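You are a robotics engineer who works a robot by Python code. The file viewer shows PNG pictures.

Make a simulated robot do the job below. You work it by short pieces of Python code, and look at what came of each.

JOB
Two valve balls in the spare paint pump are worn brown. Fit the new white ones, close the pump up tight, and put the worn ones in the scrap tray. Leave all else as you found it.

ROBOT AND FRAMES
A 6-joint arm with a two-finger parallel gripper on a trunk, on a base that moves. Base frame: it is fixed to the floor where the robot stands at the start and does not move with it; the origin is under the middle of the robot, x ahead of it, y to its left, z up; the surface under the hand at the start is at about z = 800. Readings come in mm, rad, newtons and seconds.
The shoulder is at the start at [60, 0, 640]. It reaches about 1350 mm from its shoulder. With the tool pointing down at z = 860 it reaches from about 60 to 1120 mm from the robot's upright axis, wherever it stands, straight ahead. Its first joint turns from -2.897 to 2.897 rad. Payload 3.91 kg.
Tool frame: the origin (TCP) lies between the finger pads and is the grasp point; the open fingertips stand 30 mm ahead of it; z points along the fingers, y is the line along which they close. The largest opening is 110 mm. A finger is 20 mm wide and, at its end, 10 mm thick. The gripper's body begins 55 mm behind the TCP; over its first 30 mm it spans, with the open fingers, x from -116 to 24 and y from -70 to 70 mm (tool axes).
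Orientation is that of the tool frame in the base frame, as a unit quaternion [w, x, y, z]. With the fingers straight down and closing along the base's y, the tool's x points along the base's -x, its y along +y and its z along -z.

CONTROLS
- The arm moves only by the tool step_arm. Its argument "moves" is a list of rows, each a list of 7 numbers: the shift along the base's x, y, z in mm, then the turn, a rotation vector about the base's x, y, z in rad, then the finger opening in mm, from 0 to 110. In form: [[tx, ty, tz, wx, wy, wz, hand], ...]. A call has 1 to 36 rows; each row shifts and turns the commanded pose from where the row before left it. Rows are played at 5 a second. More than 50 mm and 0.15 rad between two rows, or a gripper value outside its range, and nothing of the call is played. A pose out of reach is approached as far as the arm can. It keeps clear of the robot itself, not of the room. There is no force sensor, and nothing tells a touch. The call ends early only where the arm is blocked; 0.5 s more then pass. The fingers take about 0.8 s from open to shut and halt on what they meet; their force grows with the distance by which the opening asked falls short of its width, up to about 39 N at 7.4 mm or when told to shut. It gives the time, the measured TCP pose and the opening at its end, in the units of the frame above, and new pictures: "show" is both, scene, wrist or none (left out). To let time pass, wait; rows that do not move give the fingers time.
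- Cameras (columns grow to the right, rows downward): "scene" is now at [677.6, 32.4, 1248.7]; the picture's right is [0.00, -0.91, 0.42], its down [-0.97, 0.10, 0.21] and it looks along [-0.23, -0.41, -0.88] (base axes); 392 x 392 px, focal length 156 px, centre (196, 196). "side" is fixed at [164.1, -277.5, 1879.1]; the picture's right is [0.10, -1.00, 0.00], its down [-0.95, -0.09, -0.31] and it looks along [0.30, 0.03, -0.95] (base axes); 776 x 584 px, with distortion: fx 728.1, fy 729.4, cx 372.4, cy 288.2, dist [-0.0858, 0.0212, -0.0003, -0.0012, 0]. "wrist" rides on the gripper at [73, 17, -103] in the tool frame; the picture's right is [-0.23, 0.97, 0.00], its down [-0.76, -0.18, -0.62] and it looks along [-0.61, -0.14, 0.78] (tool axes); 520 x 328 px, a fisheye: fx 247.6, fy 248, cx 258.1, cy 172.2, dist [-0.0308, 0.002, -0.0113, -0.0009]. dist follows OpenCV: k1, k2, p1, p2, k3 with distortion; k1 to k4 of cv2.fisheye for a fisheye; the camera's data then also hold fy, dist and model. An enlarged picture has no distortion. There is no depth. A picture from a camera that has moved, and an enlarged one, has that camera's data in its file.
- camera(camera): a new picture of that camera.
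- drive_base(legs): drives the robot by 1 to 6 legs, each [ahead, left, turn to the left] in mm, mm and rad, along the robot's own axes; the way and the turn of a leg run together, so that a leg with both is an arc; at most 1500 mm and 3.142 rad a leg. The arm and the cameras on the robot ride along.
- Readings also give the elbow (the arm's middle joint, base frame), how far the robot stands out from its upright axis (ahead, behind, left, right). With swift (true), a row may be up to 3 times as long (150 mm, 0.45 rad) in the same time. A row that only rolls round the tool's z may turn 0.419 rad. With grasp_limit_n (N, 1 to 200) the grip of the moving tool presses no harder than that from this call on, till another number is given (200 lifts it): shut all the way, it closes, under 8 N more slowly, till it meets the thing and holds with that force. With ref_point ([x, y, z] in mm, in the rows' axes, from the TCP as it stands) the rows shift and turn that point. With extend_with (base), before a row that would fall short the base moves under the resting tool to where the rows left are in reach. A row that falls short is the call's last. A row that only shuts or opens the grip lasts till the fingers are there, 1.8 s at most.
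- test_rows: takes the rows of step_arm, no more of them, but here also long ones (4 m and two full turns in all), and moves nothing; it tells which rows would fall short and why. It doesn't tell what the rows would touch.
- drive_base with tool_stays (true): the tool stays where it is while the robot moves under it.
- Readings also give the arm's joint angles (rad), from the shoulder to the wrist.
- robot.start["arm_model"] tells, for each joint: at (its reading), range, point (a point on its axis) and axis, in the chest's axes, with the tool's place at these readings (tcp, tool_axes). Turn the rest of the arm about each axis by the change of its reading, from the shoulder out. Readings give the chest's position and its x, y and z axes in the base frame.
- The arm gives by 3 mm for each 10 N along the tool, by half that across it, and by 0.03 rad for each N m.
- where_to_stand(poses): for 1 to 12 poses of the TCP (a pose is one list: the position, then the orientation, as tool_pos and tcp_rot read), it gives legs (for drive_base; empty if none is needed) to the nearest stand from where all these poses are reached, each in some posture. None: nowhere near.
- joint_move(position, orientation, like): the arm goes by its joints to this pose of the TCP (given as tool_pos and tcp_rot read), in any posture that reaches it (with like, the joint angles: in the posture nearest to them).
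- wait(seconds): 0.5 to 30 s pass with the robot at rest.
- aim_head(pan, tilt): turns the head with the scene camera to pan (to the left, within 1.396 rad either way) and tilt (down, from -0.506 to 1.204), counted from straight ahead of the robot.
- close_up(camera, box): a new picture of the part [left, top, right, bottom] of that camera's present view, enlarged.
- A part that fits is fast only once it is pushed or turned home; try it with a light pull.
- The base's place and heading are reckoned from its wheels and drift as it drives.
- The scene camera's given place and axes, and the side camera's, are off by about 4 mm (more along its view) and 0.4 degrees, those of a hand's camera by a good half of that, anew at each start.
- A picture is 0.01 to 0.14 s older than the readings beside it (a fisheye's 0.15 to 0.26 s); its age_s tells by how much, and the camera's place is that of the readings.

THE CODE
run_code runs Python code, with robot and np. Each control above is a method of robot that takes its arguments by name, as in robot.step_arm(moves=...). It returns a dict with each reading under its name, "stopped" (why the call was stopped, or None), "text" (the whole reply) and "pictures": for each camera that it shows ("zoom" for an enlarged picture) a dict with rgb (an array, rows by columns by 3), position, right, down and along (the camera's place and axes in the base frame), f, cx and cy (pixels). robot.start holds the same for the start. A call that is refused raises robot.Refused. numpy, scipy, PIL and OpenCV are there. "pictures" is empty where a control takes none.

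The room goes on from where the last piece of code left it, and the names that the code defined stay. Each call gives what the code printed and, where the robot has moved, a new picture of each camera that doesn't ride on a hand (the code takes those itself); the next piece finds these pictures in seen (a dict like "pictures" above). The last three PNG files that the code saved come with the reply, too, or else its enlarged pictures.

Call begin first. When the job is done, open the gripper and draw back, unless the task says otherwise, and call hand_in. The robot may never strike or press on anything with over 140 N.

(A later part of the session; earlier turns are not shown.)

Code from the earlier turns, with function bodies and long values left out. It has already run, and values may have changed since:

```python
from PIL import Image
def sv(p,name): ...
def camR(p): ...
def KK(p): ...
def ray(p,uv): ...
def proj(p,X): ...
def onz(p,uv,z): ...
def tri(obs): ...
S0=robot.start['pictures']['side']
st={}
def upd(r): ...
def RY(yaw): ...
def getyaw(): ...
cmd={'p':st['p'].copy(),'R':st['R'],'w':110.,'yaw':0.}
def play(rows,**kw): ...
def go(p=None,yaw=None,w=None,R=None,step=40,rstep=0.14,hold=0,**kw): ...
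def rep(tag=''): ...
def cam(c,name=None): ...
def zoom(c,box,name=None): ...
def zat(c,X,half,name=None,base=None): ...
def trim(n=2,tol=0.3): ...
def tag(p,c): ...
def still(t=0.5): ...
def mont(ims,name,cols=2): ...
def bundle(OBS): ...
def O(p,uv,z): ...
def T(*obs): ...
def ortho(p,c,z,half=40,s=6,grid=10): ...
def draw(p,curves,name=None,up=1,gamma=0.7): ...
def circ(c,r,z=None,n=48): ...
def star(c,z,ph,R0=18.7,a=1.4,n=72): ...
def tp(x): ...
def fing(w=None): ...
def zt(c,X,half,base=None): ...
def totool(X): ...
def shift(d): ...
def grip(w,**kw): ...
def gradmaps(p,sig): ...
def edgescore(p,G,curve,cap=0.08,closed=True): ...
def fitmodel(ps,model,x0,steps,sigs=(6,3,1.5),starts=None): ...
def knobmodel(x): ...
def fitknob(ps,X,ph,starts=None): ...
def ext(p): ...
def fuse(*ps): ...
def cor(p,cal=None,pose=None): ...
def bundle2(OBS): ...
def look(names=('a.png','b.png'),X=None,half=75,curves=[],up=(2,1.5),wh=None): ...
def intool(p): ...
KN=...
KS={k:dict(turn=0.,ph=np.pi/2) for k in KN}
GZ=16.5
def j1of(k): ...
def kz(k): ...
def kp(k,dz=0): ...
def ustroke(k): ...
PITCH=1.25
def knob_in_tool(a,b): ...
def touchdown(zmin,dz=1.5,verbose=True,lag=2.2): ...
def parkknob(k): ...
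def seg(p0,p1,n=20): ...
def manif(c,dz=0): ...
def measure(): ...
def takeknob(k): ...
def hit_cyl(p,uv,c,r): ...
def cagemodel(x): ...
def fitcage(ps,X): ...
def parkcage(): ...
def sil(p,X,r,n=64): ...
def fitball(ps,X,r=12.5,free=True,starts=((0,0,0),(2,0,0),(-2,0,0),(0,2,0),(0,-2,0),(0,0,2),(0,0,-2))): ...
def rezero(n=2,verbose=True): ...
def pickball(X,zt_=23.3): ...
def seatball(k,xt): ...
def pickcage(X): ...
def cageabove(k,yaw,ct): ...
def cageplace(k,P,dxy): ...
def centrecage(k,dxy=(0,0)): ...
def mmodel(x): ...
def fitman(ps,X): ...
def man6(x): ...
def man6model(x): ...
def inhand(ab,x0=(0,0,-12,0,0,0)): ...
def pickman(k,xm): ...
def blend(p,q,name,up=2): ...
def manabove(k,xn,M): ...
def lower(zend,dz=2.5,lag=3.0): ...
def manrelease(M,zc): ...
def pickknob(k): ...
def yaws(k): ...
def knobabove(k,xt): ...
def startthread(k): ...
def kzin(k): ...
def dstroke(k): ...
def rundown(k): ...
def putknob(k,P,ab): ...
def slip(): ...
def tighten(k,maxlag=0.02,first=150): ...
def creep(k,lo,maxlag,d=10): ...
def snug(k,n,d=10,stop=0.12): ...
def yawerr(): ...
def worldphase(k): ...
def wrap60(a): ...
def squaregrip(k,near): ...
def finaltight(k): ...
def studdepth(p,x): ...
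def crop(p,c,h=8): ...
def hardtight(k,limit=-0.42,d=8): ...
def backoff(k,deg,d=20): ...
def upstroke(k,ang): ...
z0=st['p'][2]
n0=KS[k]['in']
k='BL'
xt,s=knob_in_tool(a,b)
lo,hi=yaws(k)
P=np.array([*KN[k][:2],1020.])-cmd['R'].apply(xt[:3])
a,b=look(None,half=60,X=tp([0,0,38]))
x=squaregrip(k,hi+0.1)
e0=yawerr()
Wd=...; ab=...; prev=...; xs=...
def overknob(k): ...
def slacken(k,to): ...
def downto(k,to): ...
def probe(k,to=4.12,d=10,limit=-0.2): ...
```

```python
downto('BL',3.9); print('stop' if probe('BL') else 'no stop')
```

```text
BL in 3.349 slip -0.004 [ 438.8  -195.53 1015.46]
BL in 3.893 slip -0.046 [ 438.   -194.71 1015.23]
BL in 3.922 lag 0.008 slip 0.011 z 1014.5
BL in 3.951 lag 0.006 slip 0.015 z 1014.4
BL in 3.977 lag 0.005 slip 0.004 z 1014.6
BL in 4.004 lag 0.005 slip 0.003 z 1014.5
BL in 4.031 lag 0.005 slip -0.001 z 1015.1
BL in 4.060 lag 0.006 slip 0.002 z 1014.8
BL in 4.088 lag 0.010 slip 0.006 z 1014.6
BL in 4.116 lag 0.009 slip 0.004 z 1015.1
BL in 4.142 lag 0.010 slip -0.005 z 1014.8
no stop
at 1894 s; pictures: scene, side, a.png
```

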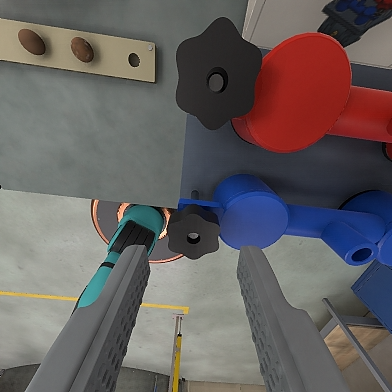

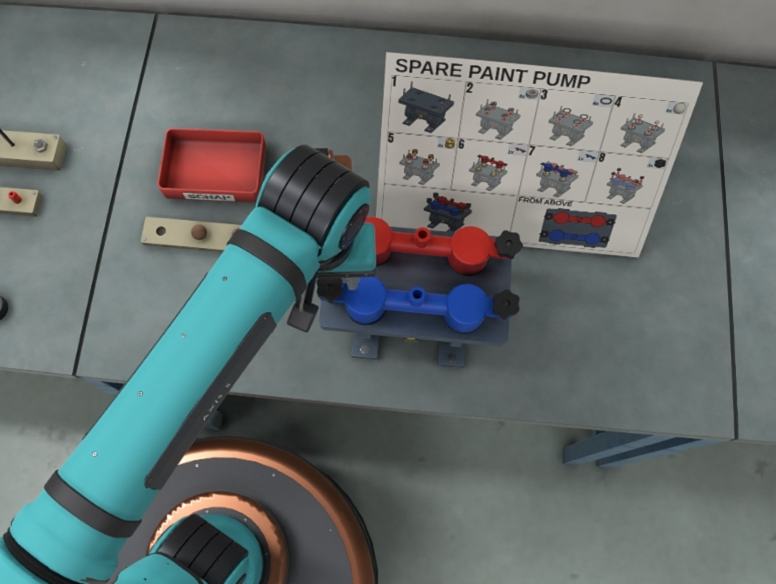

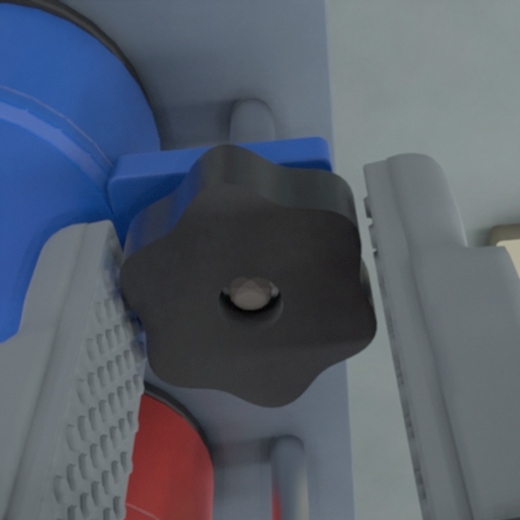

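```python
def step_to(k,to,limit=-0.36,d=10):
    overknob(k); return probe(k,to,d,limit)
for k,to in (('BR',4.20),('BL',4.23),('BR',4.29),('BL',4.31),('BR',4.5),('BL',4.5)):
    print('->',k,to,'stall' if step_to(k,to) else 'reached')
```

```text
BR in 4.148 lag 0.012 slip -0.005 z 1014.8
BR in 4.177 lag 0.011 slip 0.006 z 1015.1
BR in 4.205 lag 0.005 slip 0.003 z 1014.7
-> BR 4.2 reached
BL in 4.168 lag 0.012 slip -0.011 z 1014.7
BL in 4.196 lag 0.008 slip -0.007 z 1014.9
BL in 4.224 lag 0.012 slip -0.007 z 1014.7
BL in 4.254 lag 0.011 slip 0.009 z 1014.5
-> BL 4.23 reached
BR in 4.228 lag 0.010 slip -0.027 z 1014.7
BR in 4.259 lag 0.012 slip -0.007 z 1014.8
BR in 4.287 lag 0.015 slip -0.003 z 1014.7
BR in 4.297 lag 0.014 slip -0.121 z 1014.9
-> BR 4.29 reached
BL in 4.265 lag 0.009 slip -0.108 z 1014.3
BL in 4.268 lag 0.019 slip -0.261 z 1014.4
BL in 4.267 lag 0.018 slip -0.445 z 1014.4
-> BL 4.31 stall
BR in 4.300 lag 0.005 slip -0.150 z 1014.6
BR in 4.314 lag 0.015 slip -0.240 z 1014.7
BR in 4.340 lag 0.018 slip -0.253 z 1014.8
BR in 4.366 lag 0.019 slip -0.259 z 1015.0
BR in 4.393 lag 0.024 slip -0.268 z 1014.6
BR in 4.420 lag 0.018 slip -0.269 z 1014.6
BR in 4.445 lag 0.017 slip -0.287 z 1014.5
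BR in 4.471 lag 0.019 slip -0.301 z 1014.5
BR in 4.492 lag 0.021 slip -0.345 z 1014.6
BR in 4.494 lag 0.006 slip -0.505 z 1014.6
-> BR 4.5 stall
BL in 4.267 lag 0.003 slip -0.174 z 1014.5
BL in 4.272 lag 0.027 slip -0.315 z 1014.6
BL in 4.271 lag 0.018 slip -0.498 z 1014.8
-> BL 4.5 stall
at 2009 s; pictures: scene, side, a.png
```

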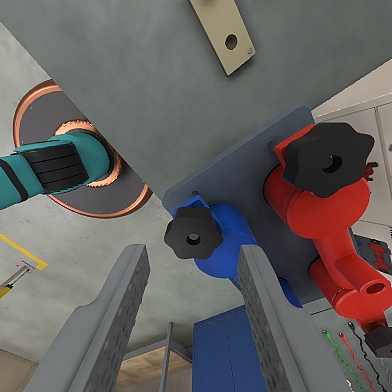

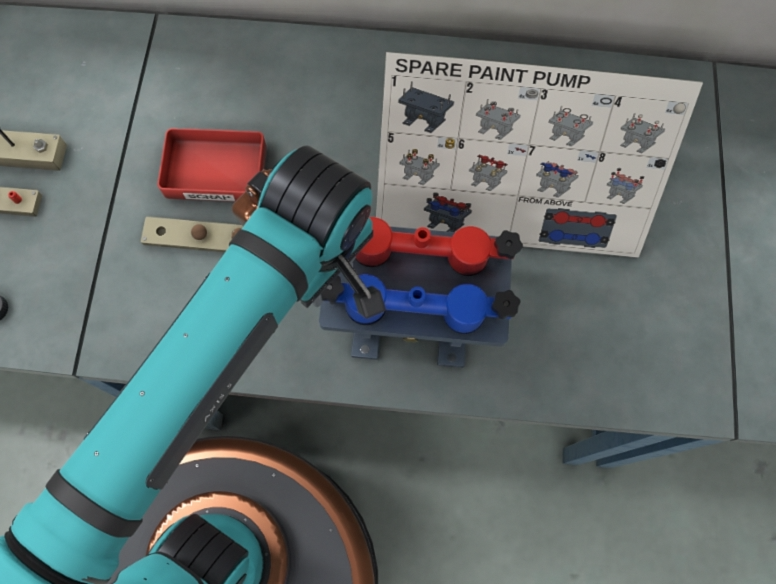

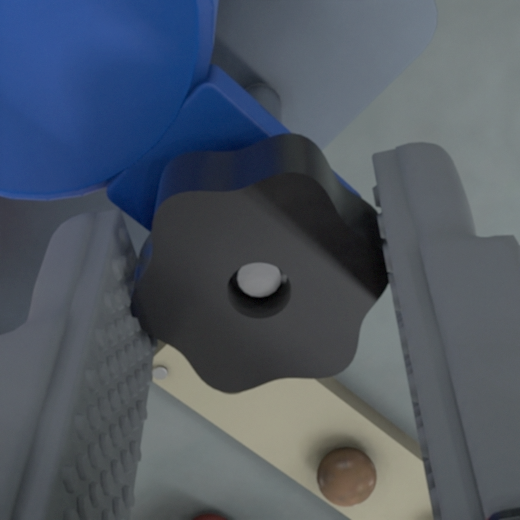

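```python
print(KS['RR']['in']/2/np.pi,KS['RL']['in']/2/np.pi)
backoff('RR',168,d=24)
slacken('RR',2.5); slacken('RL',2.4)
downto('RL',3.9); print('stop' if probe('RL') else 'no stop')
downto('RR',3.9); print('stop' if probe('RR') else 'no stop')
```

```text
4.39416218116536 4.006669342230051
rezero [ 1.6   1.13 -0.5 ] [-0.0022, -0.0043, -0.0059]
RR in 4.364 lag -0.013 slip 0.232
RR in 4.297 lag -0.014 slip 0.230
RR in 4.233 lag -0.012 slip 0.244
RR in 4.166 lag -0.010 slip 0.243
RR in 4.101 lag -0.004 slip 0.254
RR in 4.034 lag -0.009 slip 0.250
RR in 3.969 lag -0.007 slip 0.259
RR in 3.137 slip 0.008 [ 518.37 -415.7  1016.34]
RR in 2.503 slip 0.018 [ 517.19 -415.12 1016.45]
RL in 3.174 slip 0.004 [ 518.33 -195.53 1015.72]
RL in 2.402 slip 0.011 [ 517.78 -195.44 1016.5 ]
RL in 3.187 slip 0.001 [ 518.97 -195.44 1015.34]
RL in 3.900 slip 0.001 [ 518.07 -195.01 1015.6 ]
RL in 3.929 lag 0.004 slip 0.004 z 1014.3
RL in 3.959 lag -0.004 slip 0.022 z 1014.4
RL in 3.984 lag 0.000 slip 0.001 z 1014.4
RL in 4.012 lag 0.000 slip 0.007 z 1014.7
RL in 4.040 lag -0.003 slip 0.003 z 1014.3
RL in 4.069 lag -0.002 slip 0.012 z 1014.3
RL in 4.096 lag -0.001 slip 0.010 z 1014.6
RL in 4.125 lag 0.001 slip 0.013 z 1014.2
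no stop
RR in 3.346 slip -0.011 [ 517.94 -415.8  1015.35]
RR in 3.892 slip -0.052 [ 517.95 -415.24 1015.43]
RR in 3.922 lag 0.000 slip 0.015 z 1015.0
RR in 3.951 lag 0.001 slip 0.021 z 1014.8
RR in 3.976 lag -0.000 slip 0.008 z 1014.8
RR in 4.001 lag 0.003 slip -0.012 z 1015.1
RR in 4.030 lag 0.001 slip -0.004 z 1015.4
RR in 4.058 lag 0.002 slip 0.001 z 1015.2
RR in 4.085 lag 0.004 slip -0.005 z 1014.8
RR in 4.114 lag 0.009 slip 0.000 z 1015.1
RR in 4.139 lag 0.007 slip -0.015 z 1015.1
no stop
at 2187 s; pictures: scene, side, a.png
```

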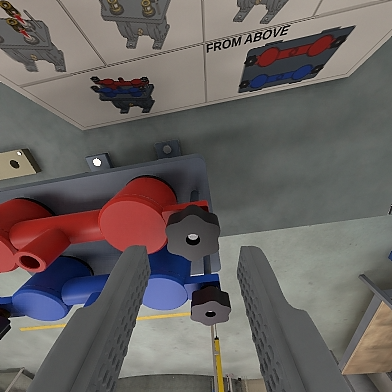

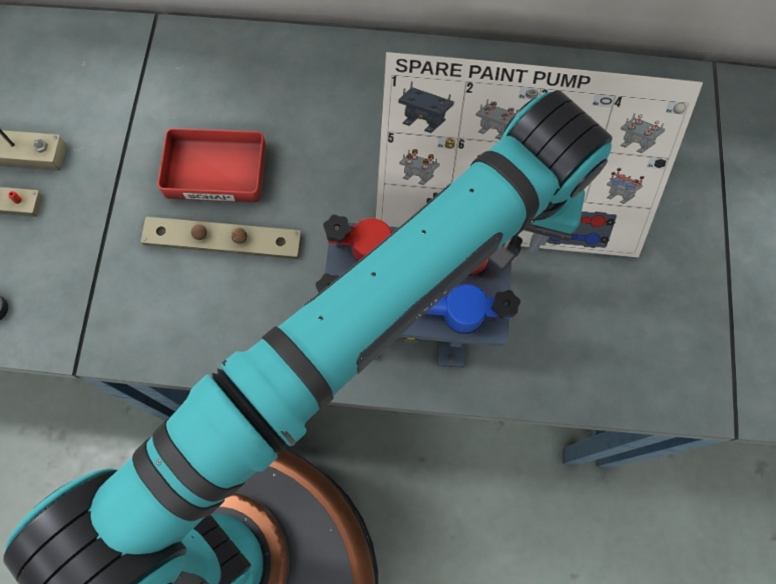

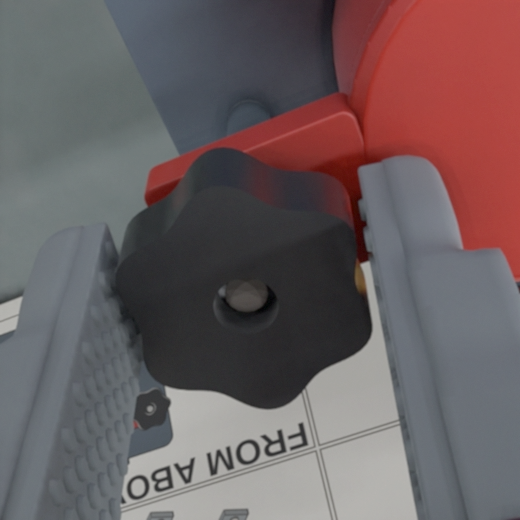

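```python
for k,to in (('RL',4.20),('RR',4.21),('RL',4.26),('RR',4.27),('RL',4.33),('RR',4.33),('RL',4.40),('RR',4.40)):
    print('->',k,to,'stall' if step_to(k,to) else 'reached')
```

```text
RL in 4.154 lag 0.005 slip 0.012 z 1014.2
RL in 4.180 lag 0.011 slip -0.002 z 1014.1
RL in 4.208 lag 0.007 slip -0.000 z 1013.5
-> RL 4.2 reached
RR in 4.169 lag 0.011 slip 0.012 z 1014.4
RR in 4.194 lag 0.005 slip -0.008 z 1014.9
RR in 4.221 lag 0.010 slip -0.007 z 1014.1
-> RR 4.21 reached
RL in 4.236 lag 0.012 slip 0.002 z 1014.5
RL in 4.263 lag 0.011 slip -0.001 z 1014.5
-> RL 4.26 reached
RR in 4.248 lag 0.011 slip -0.005 z 1015.0
RR in 4.245 lag 0.002 slip -0.202 z 1014.8
RR in 4.249 lag 0.026 slip -0.352 z 1014.5
RR in 4.247 lag 0.015 slip -0.536 z 1015.0
-> RR 4.27 stall
RL in 4.295 lag 0.008 slip 0.025 z 1014.9
RL in 4.308 lag 0.010 slip -0.070 z 1015.3
RL in 4.312 lag 0.014 slip -0.219 z 1014.7
RL in 4.337 lag 0.015 slip -0.236 z 1014.9
-> RL 4.33 reached
RR in 4.248 lag 0.006 slip -0.170 z 1014.9
RR in 4.252 lag 0.023 slip -0.319 z 1014.9
RR in 4.249 lag 0.009 slip -0.514 z 1015.0
-> RR 4.33 stall
RL in 4.340 lag 0.006 slip -0.151 z 1014.2
RL in 4.352 lag 0.013 slip -0.250 z 1014.5
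RL in 4.379 lag 0.019 slip -0.257 z 1014.4
RL in 4.405 lag 0.021 slip -0.271 z 1014.7
-> RL 4.4 reached
RR in 4.251 lag 0.010 slip -0.161 z 1014.1
RR in 4.254 lag 0.024 slip -0.318 z 1014.3
RR in 4.251 lag 0.014 slip -0.506 z 1014.7
-> RR 4.4 stall
at 2321 s; pictures: scene, side, a.png
```

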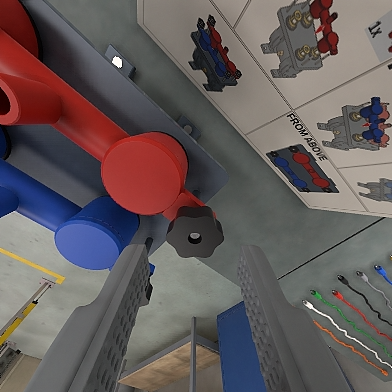

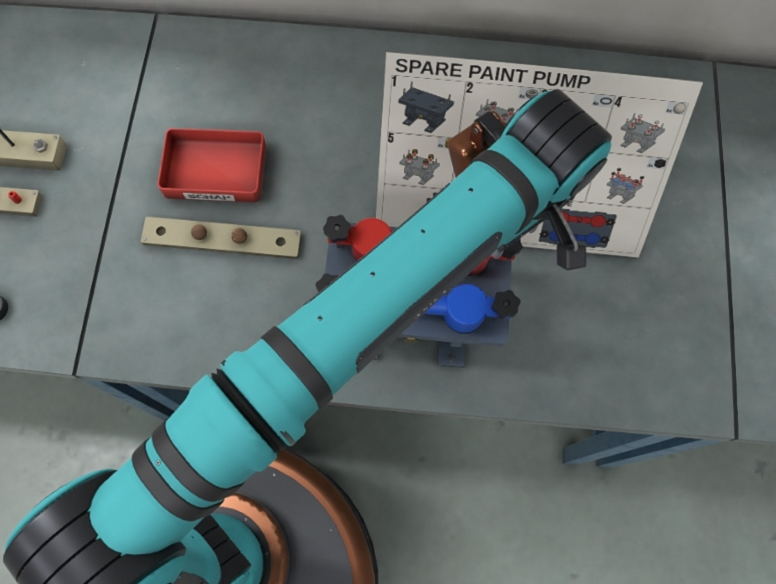

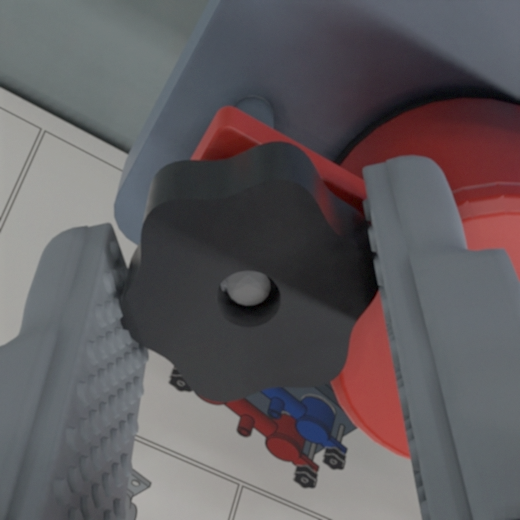

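```python
print('RL','stall' if step_to('RL',4.56,d=8) else 'reached')
def phase(k):
    overknob(k); go([*KN[k][:2],1033],step=10,hold=1); x,s,ab=worldphase(k); go([*KN[k][:2],1060],step=15)
    print(k,'count %.3f'%(KS[k]['in']/2/np.pi),x[:3],'phase mod 60: %.3f'%(x[3]%(np.pi/3))); return x
for k in ('RL','BL','BR','RR'): phase(k)
```

```text
RL in 4.409 lag 0.010 slip -0.110 z 1013.9
RL in 4.409 lag 0.013 slip -0.253 z 1014.1
RL in 4.427 lag 0.018 slip -0.276 z 1014.3
RL in 4.447 lag 0.022 slip -0.291 z 1014.5
RL in 4.470 lag 0.021 slip -0.286 z 1014.0
RL in 4.490 lag 0.024 slip -0.301 z 1014.2
RL in 4.511 lag 0.016 slip -0.310 z 1014.2
RL in 4.527 lag 0.029 slip -0.346 z 1014.3
RL in 4.531 lag 0.012 slip -0.460 z 1014.7
RL stall
RL count 4.531 [ 517.82 -196.26 1013.89] phase mod 60: 0.003
BL count 4.271 [ 437.28 -195.29 1014.03] phase mod 60: 0.425
BR count 4.494 [ 438.02 -416.17 1014.36] phase mod 60: 0.797
RR count 4.251 [ 517.46 -415.8  1014.71] phase mod 60: 0.215
at 2372 s; pictures: scene, side, a.png
```

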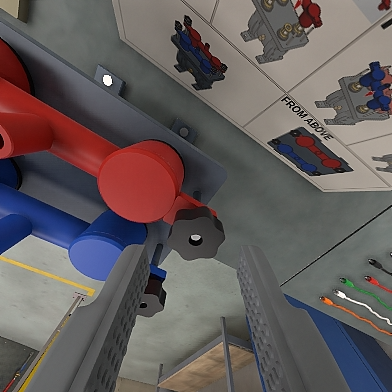

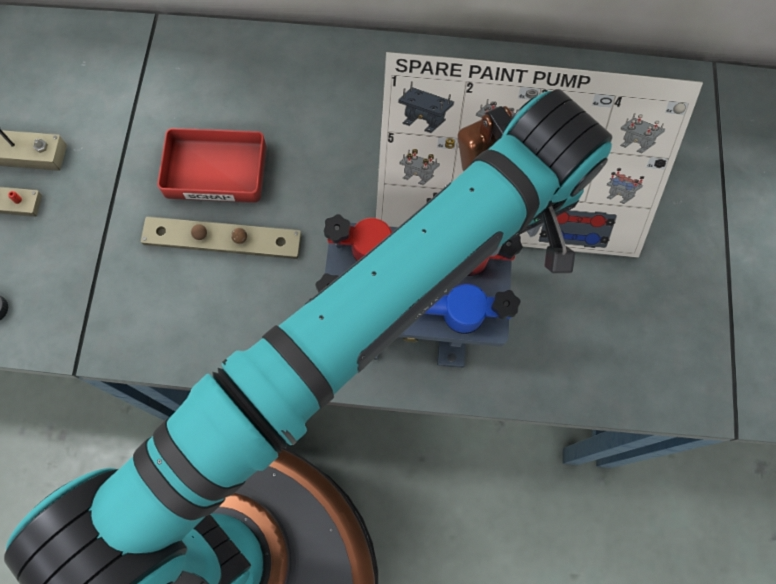

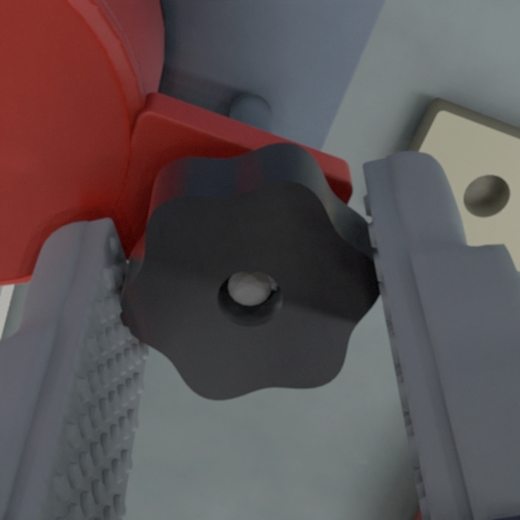

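```python
for i in range(3):
    step_to('BR',4.56,limit=-0.40,d=7); x=phase('BR')
    if x[3]%(np.pi/3)<0.72: break
```

```text
BR in 4.495 lag 0.013 slip -0.114 z 1014.8
BR in 4.497 lag 0.016 slip -0.228 z 1014.7
BR in 4.501 lag 0.028 slip -0.322 z 1014.6
BR in 4.506 lag 0.027 slip -0.414 z 1014.9
BR count 4.506 [ 437.23 -415.99 1014.6 ] phase mod 60: 0.737
BR in 4.509 lag 0.020 slip -0.104 z 1014.7
BR in 4.510 lag 0.020 slip -0.219 z 1014.9
BR in 4.512 lag 0.031 slip -0.328 z 1014.4
BR in 4.517 lag 0.025 slip -0.421 z 1014.8
BR count 4.517 [ 437.66 -416.17 1014.09] phase mod 60: 0.679
at 2416 s; pictures: scene, side, a.png
```

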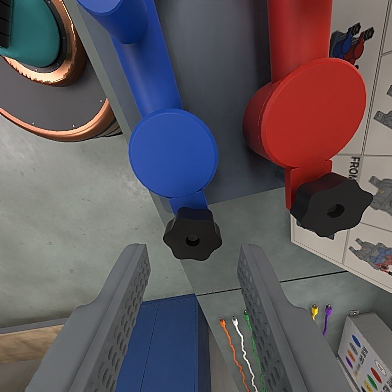

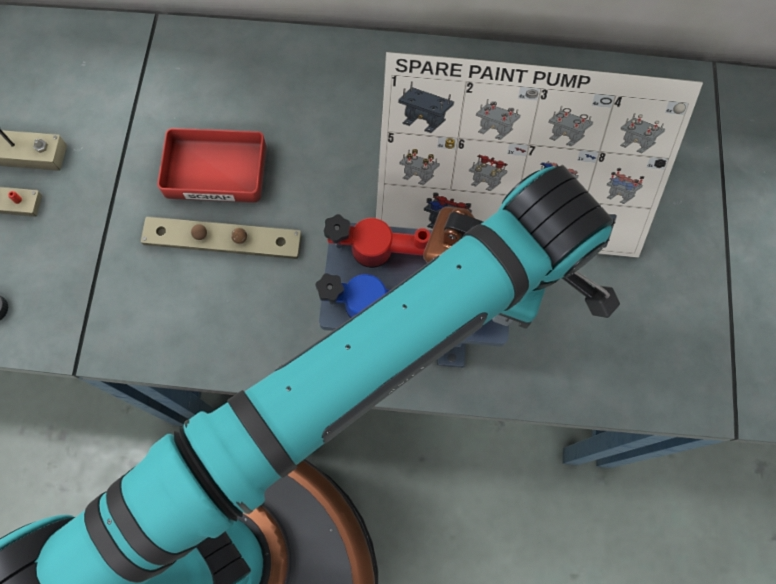

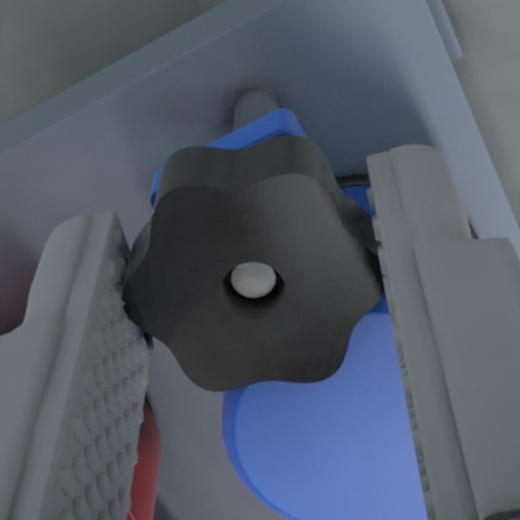

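```python
step_to('BR',4.56,limit=-0.40,d=7); x=phase('BR')
go([*cmd['p'][:2],1085]); go([568,-27.3,1085],yaw=0,w=40)
xt=pickball(np.array([567.9,-27.2,822.0]))
go([*cmd['p'][:2],900],step=15); go([680,0,900],step=25)
a,b=measure(); draw(a,[circ([680,0,803],12.4)],'a.png',up=2); draw(b,[circ([680,0,803],12.4)],'b.png',up=2);
```

```text
BR in 4.518 lag 0.012 slip -0.111 z 1014.5
BR in 4.518 lag 0.014 slip -0.234 z 1014.7
BR in 4.525 lag 0.032 slip -0.314 z 1014.1
BR in 4.529 lag 0.025 slip -0.409 z 1014.5
BR count 4.529 [ 437.36 -415.79 1014.4 ] phase mod 60: 0.621
rezero [-1.34  1.76 -0.17] [0.0014, -0.0068, -0.0023]
ball [568.11 -27.43 821.86  12.38] 0.5976702326235972
grip p [567.2 -27.  844.2] err [-0.91  0.43 -0.96] roterr [-0.002, -0.004, 0.0] yaw -0.000 w 23.5 j [ 0.05 -0.1   0.    2.1  -0.    1.14 -0.05] t 2450.1
in tool [-0.71  0.5  22.56 12.39] 0.6290508930007073
at 2455 s; pictures: scene, side, c.png, a.png, b.png
```

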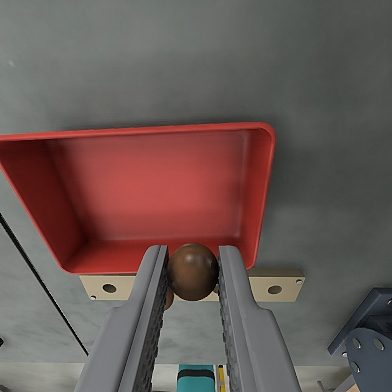

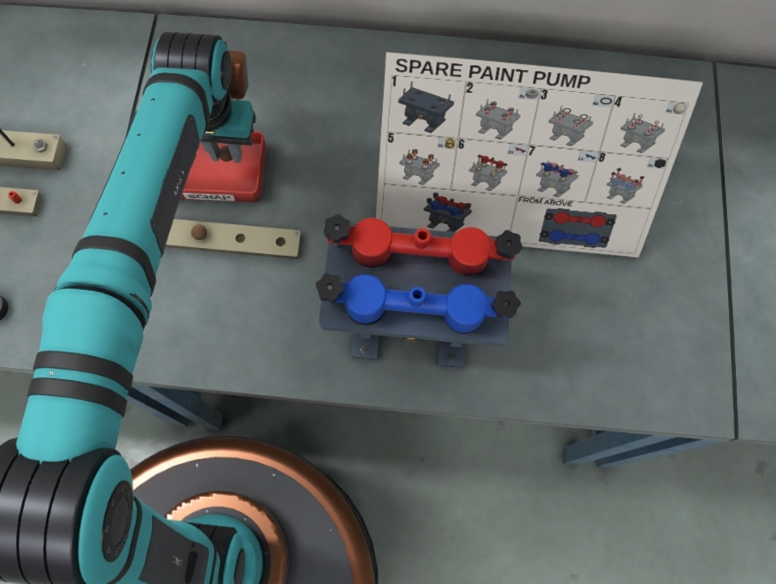

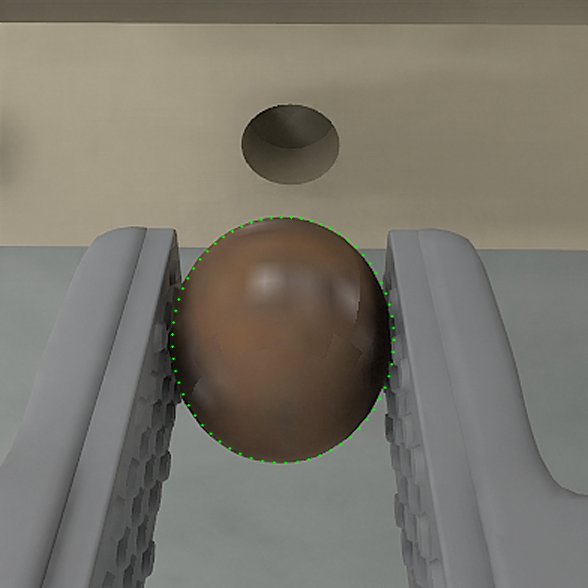

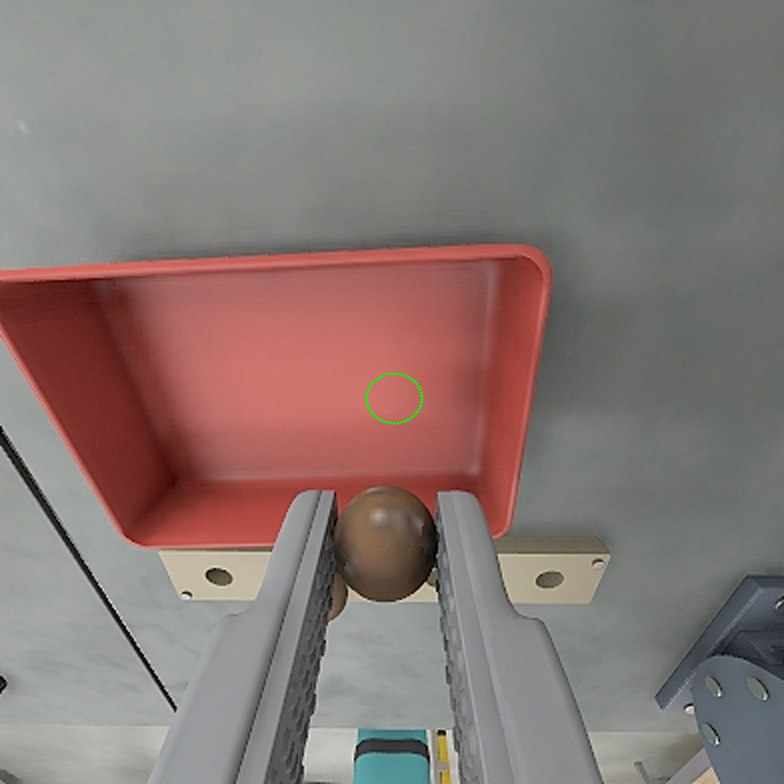

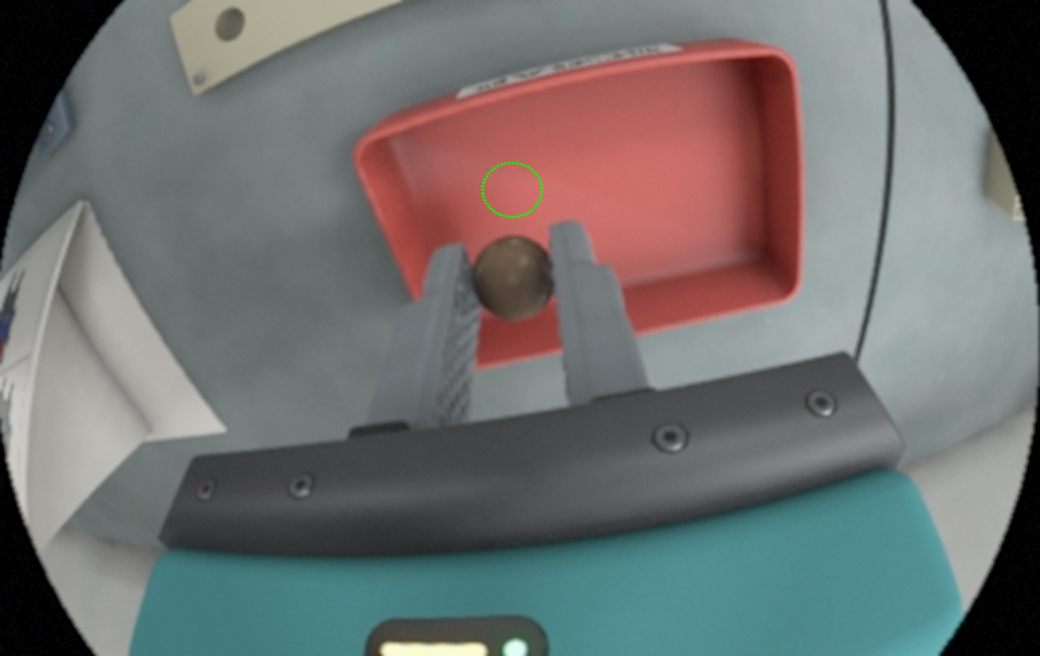

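```python
print('rim',T((a,(507/2,537/2)),(b,(357/2,155/2))),T((a,(125/2,540/2)),(b,(793/2,55/2))))
def scrap(y):
    go([*cmd['p'][:2],900],step=15); go([682,y,900],step=25); go([682,y,848],step=10,hold=1)
    c=touchdown(832,dz=1.5,lag=1.3); zc=st['p'][2]; rep()
    if c: go([682,y,zc-0.2],hold=1)
    grip(36); go([682,y,900],step=12)
scrap(12)
a,b=measure(); draw(a,[],'a.png',up=2);
```

```text
rim (array([639.2 , -44.01, 841.63]), array([0.2, 0.2])) (array([630.63, 112.43, 836.72]), array([0.85, 0.85]))
contact [(np.float64(846.5), np.float64(846.1)), (np.float64(845.0), np.float64(843.8)), (np.float64(843.5), np.float64(842.6)), (np.float64(842.0), np.float64(840.7)), (np.float64(840.5), np.float64(838.8)), (np.float64(839.0), np.float64(838.3)), (np.float64(837.5), np.float64(838.6)), (np.float64(836.0), np.float64(838.5))]
 p [680.9  13.8 838.5] err [-1.1  1.8  2.5] roterr [-0.002, -0.006, 0.0] yaw -0.000 w 23.5 j [-0.02  0.09  0.    1.9  -0.    1.14  0.02] t 2462.2
at 2465 s; pictures: scene, side, a.png
```

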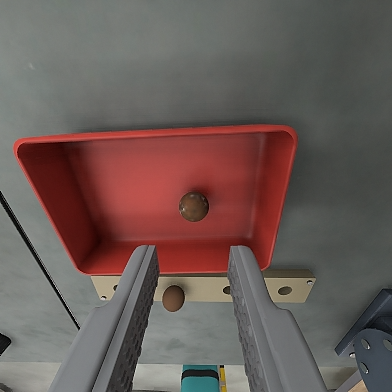

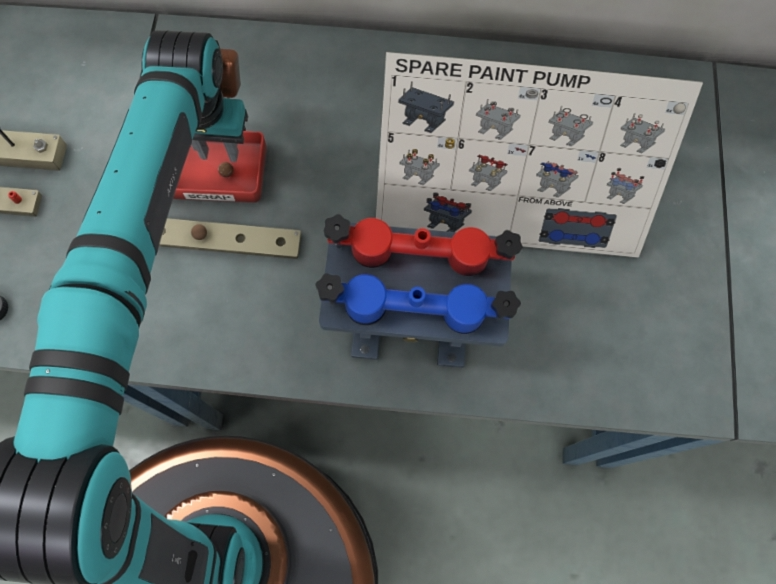

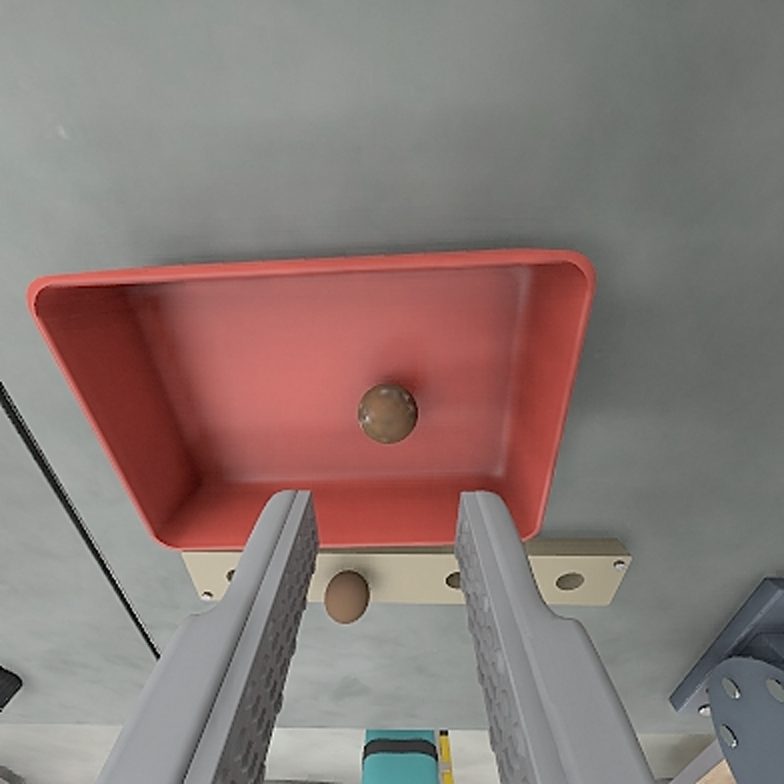

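```python
go([568,36.5,900],w=40)
xt=pickball(np.array([567.9,36.5,822.0]))
scrap(62)
a,b=measure(); draw(a,[],'a.png',up=2)
go([*cmd['p'][:2],1050]); go([590,72,1205],w=110,hold=3); still(2); rep()
sv(zoom('side',[305,200,535,375]),'b.png')
S1=cam('side'); blend(S1,S0,'c.png',up=1)
```

```text
rezero [ 1.04 -0.35  0.49] [-0.0009, 0.003, -0.0026]
ball [568.13  36.42 821.69  12.38] 0.5867497666980093
grip p [567.7  36.9 843.6] err [-0.43  0.48 -1.39] roterr [-0.01, 0.002, -0.006] yaw -0.006 w 23.3 j [-0.08 -0.1   0.    2.09 -0.01  1.15  0.09] t 2473.4
in tool [-0.49  0.5  23.34 12.38] 0.6173228427185005
contact [(np.float64(846.5), np.float64(844.3)), (np.float64(845.0), np.float64(843.5)), (np.float64(843.5), np.float64(843.7)), (np.float64(842.0), np.float64(842.1)), (np.float64(840.5), np.float64(841.0)), (np.float64(839.0), np.float64(838.6)), (np.float64(837.5), np.float64(838.5)), (np.float64(836.0), np.float64(838.4))]
 p [682.   62.3 838.4] err [0.  0.3 2.4] roterr [-0.006, 0.002, -0.004] yaw -0.004 w 23.3 j [-0.1   0.1   0.    1.89 -0.01  1.16  0.11] t 2483.6
 p [ 591.2   72.1 1203.5] err [ 1.2  0.1 -1.5] roterr [-0.006, 0.0, -0.004] yaw -0.004 w 109.9 j [-0.14 -0.06  0.    1.39 -0.01  1.81  0.14] t 2492.1
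at 2492 s; pictures: scene, side, a.png, b.png, c.png
```

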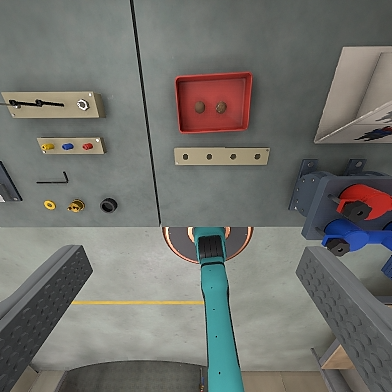

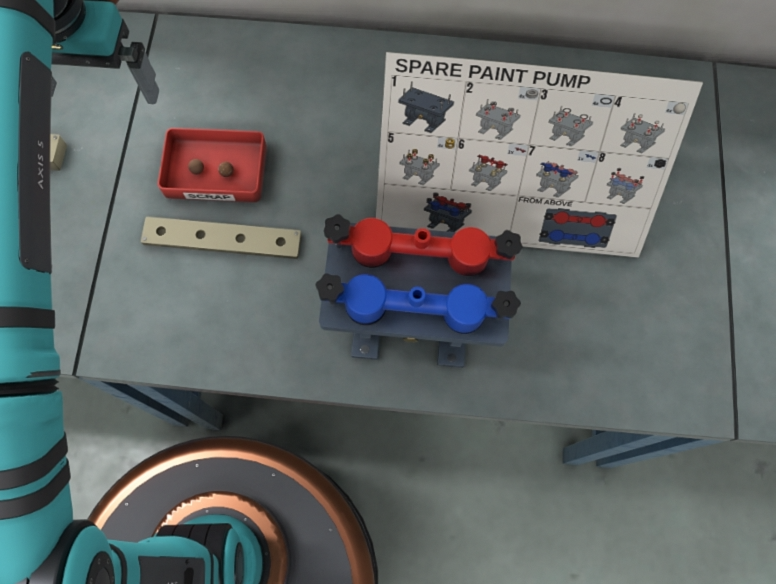

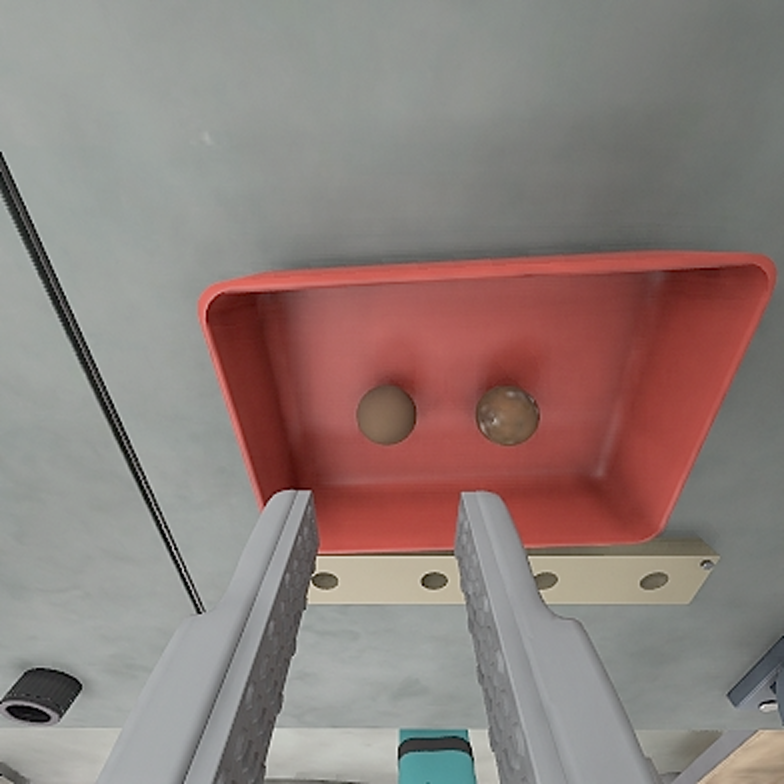

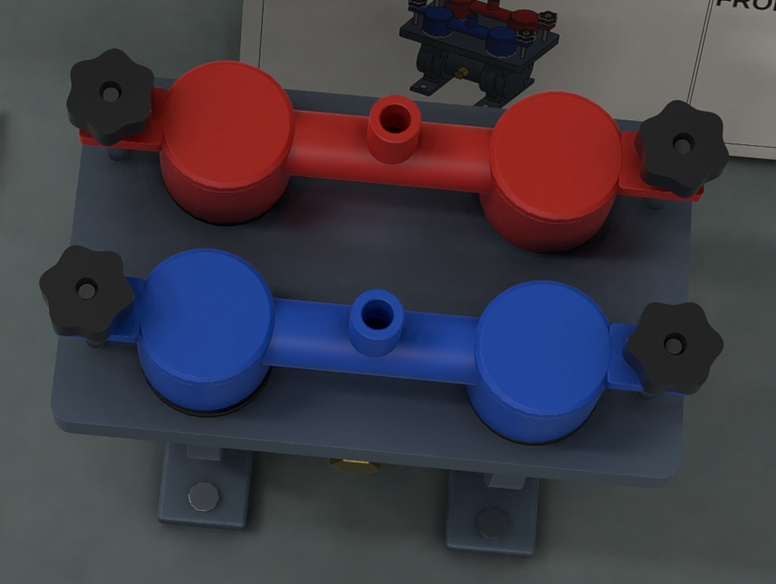

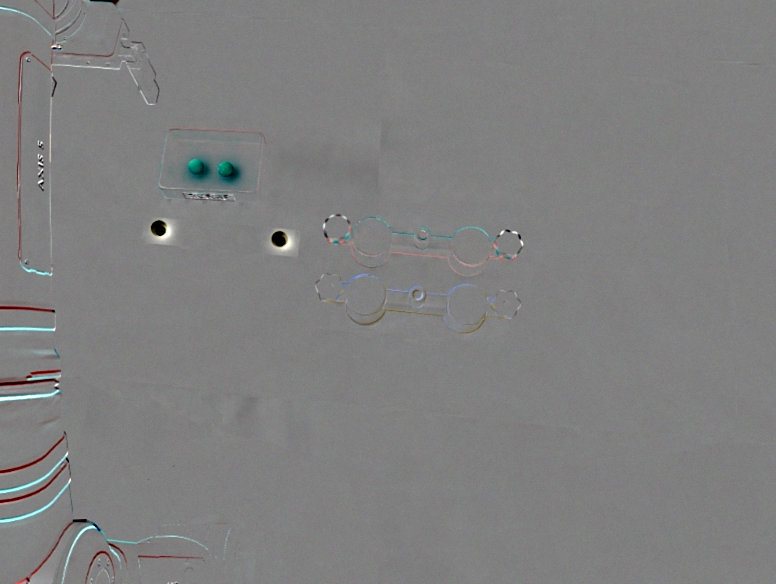

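Request:
hand_in()

```text
Handed in.
```

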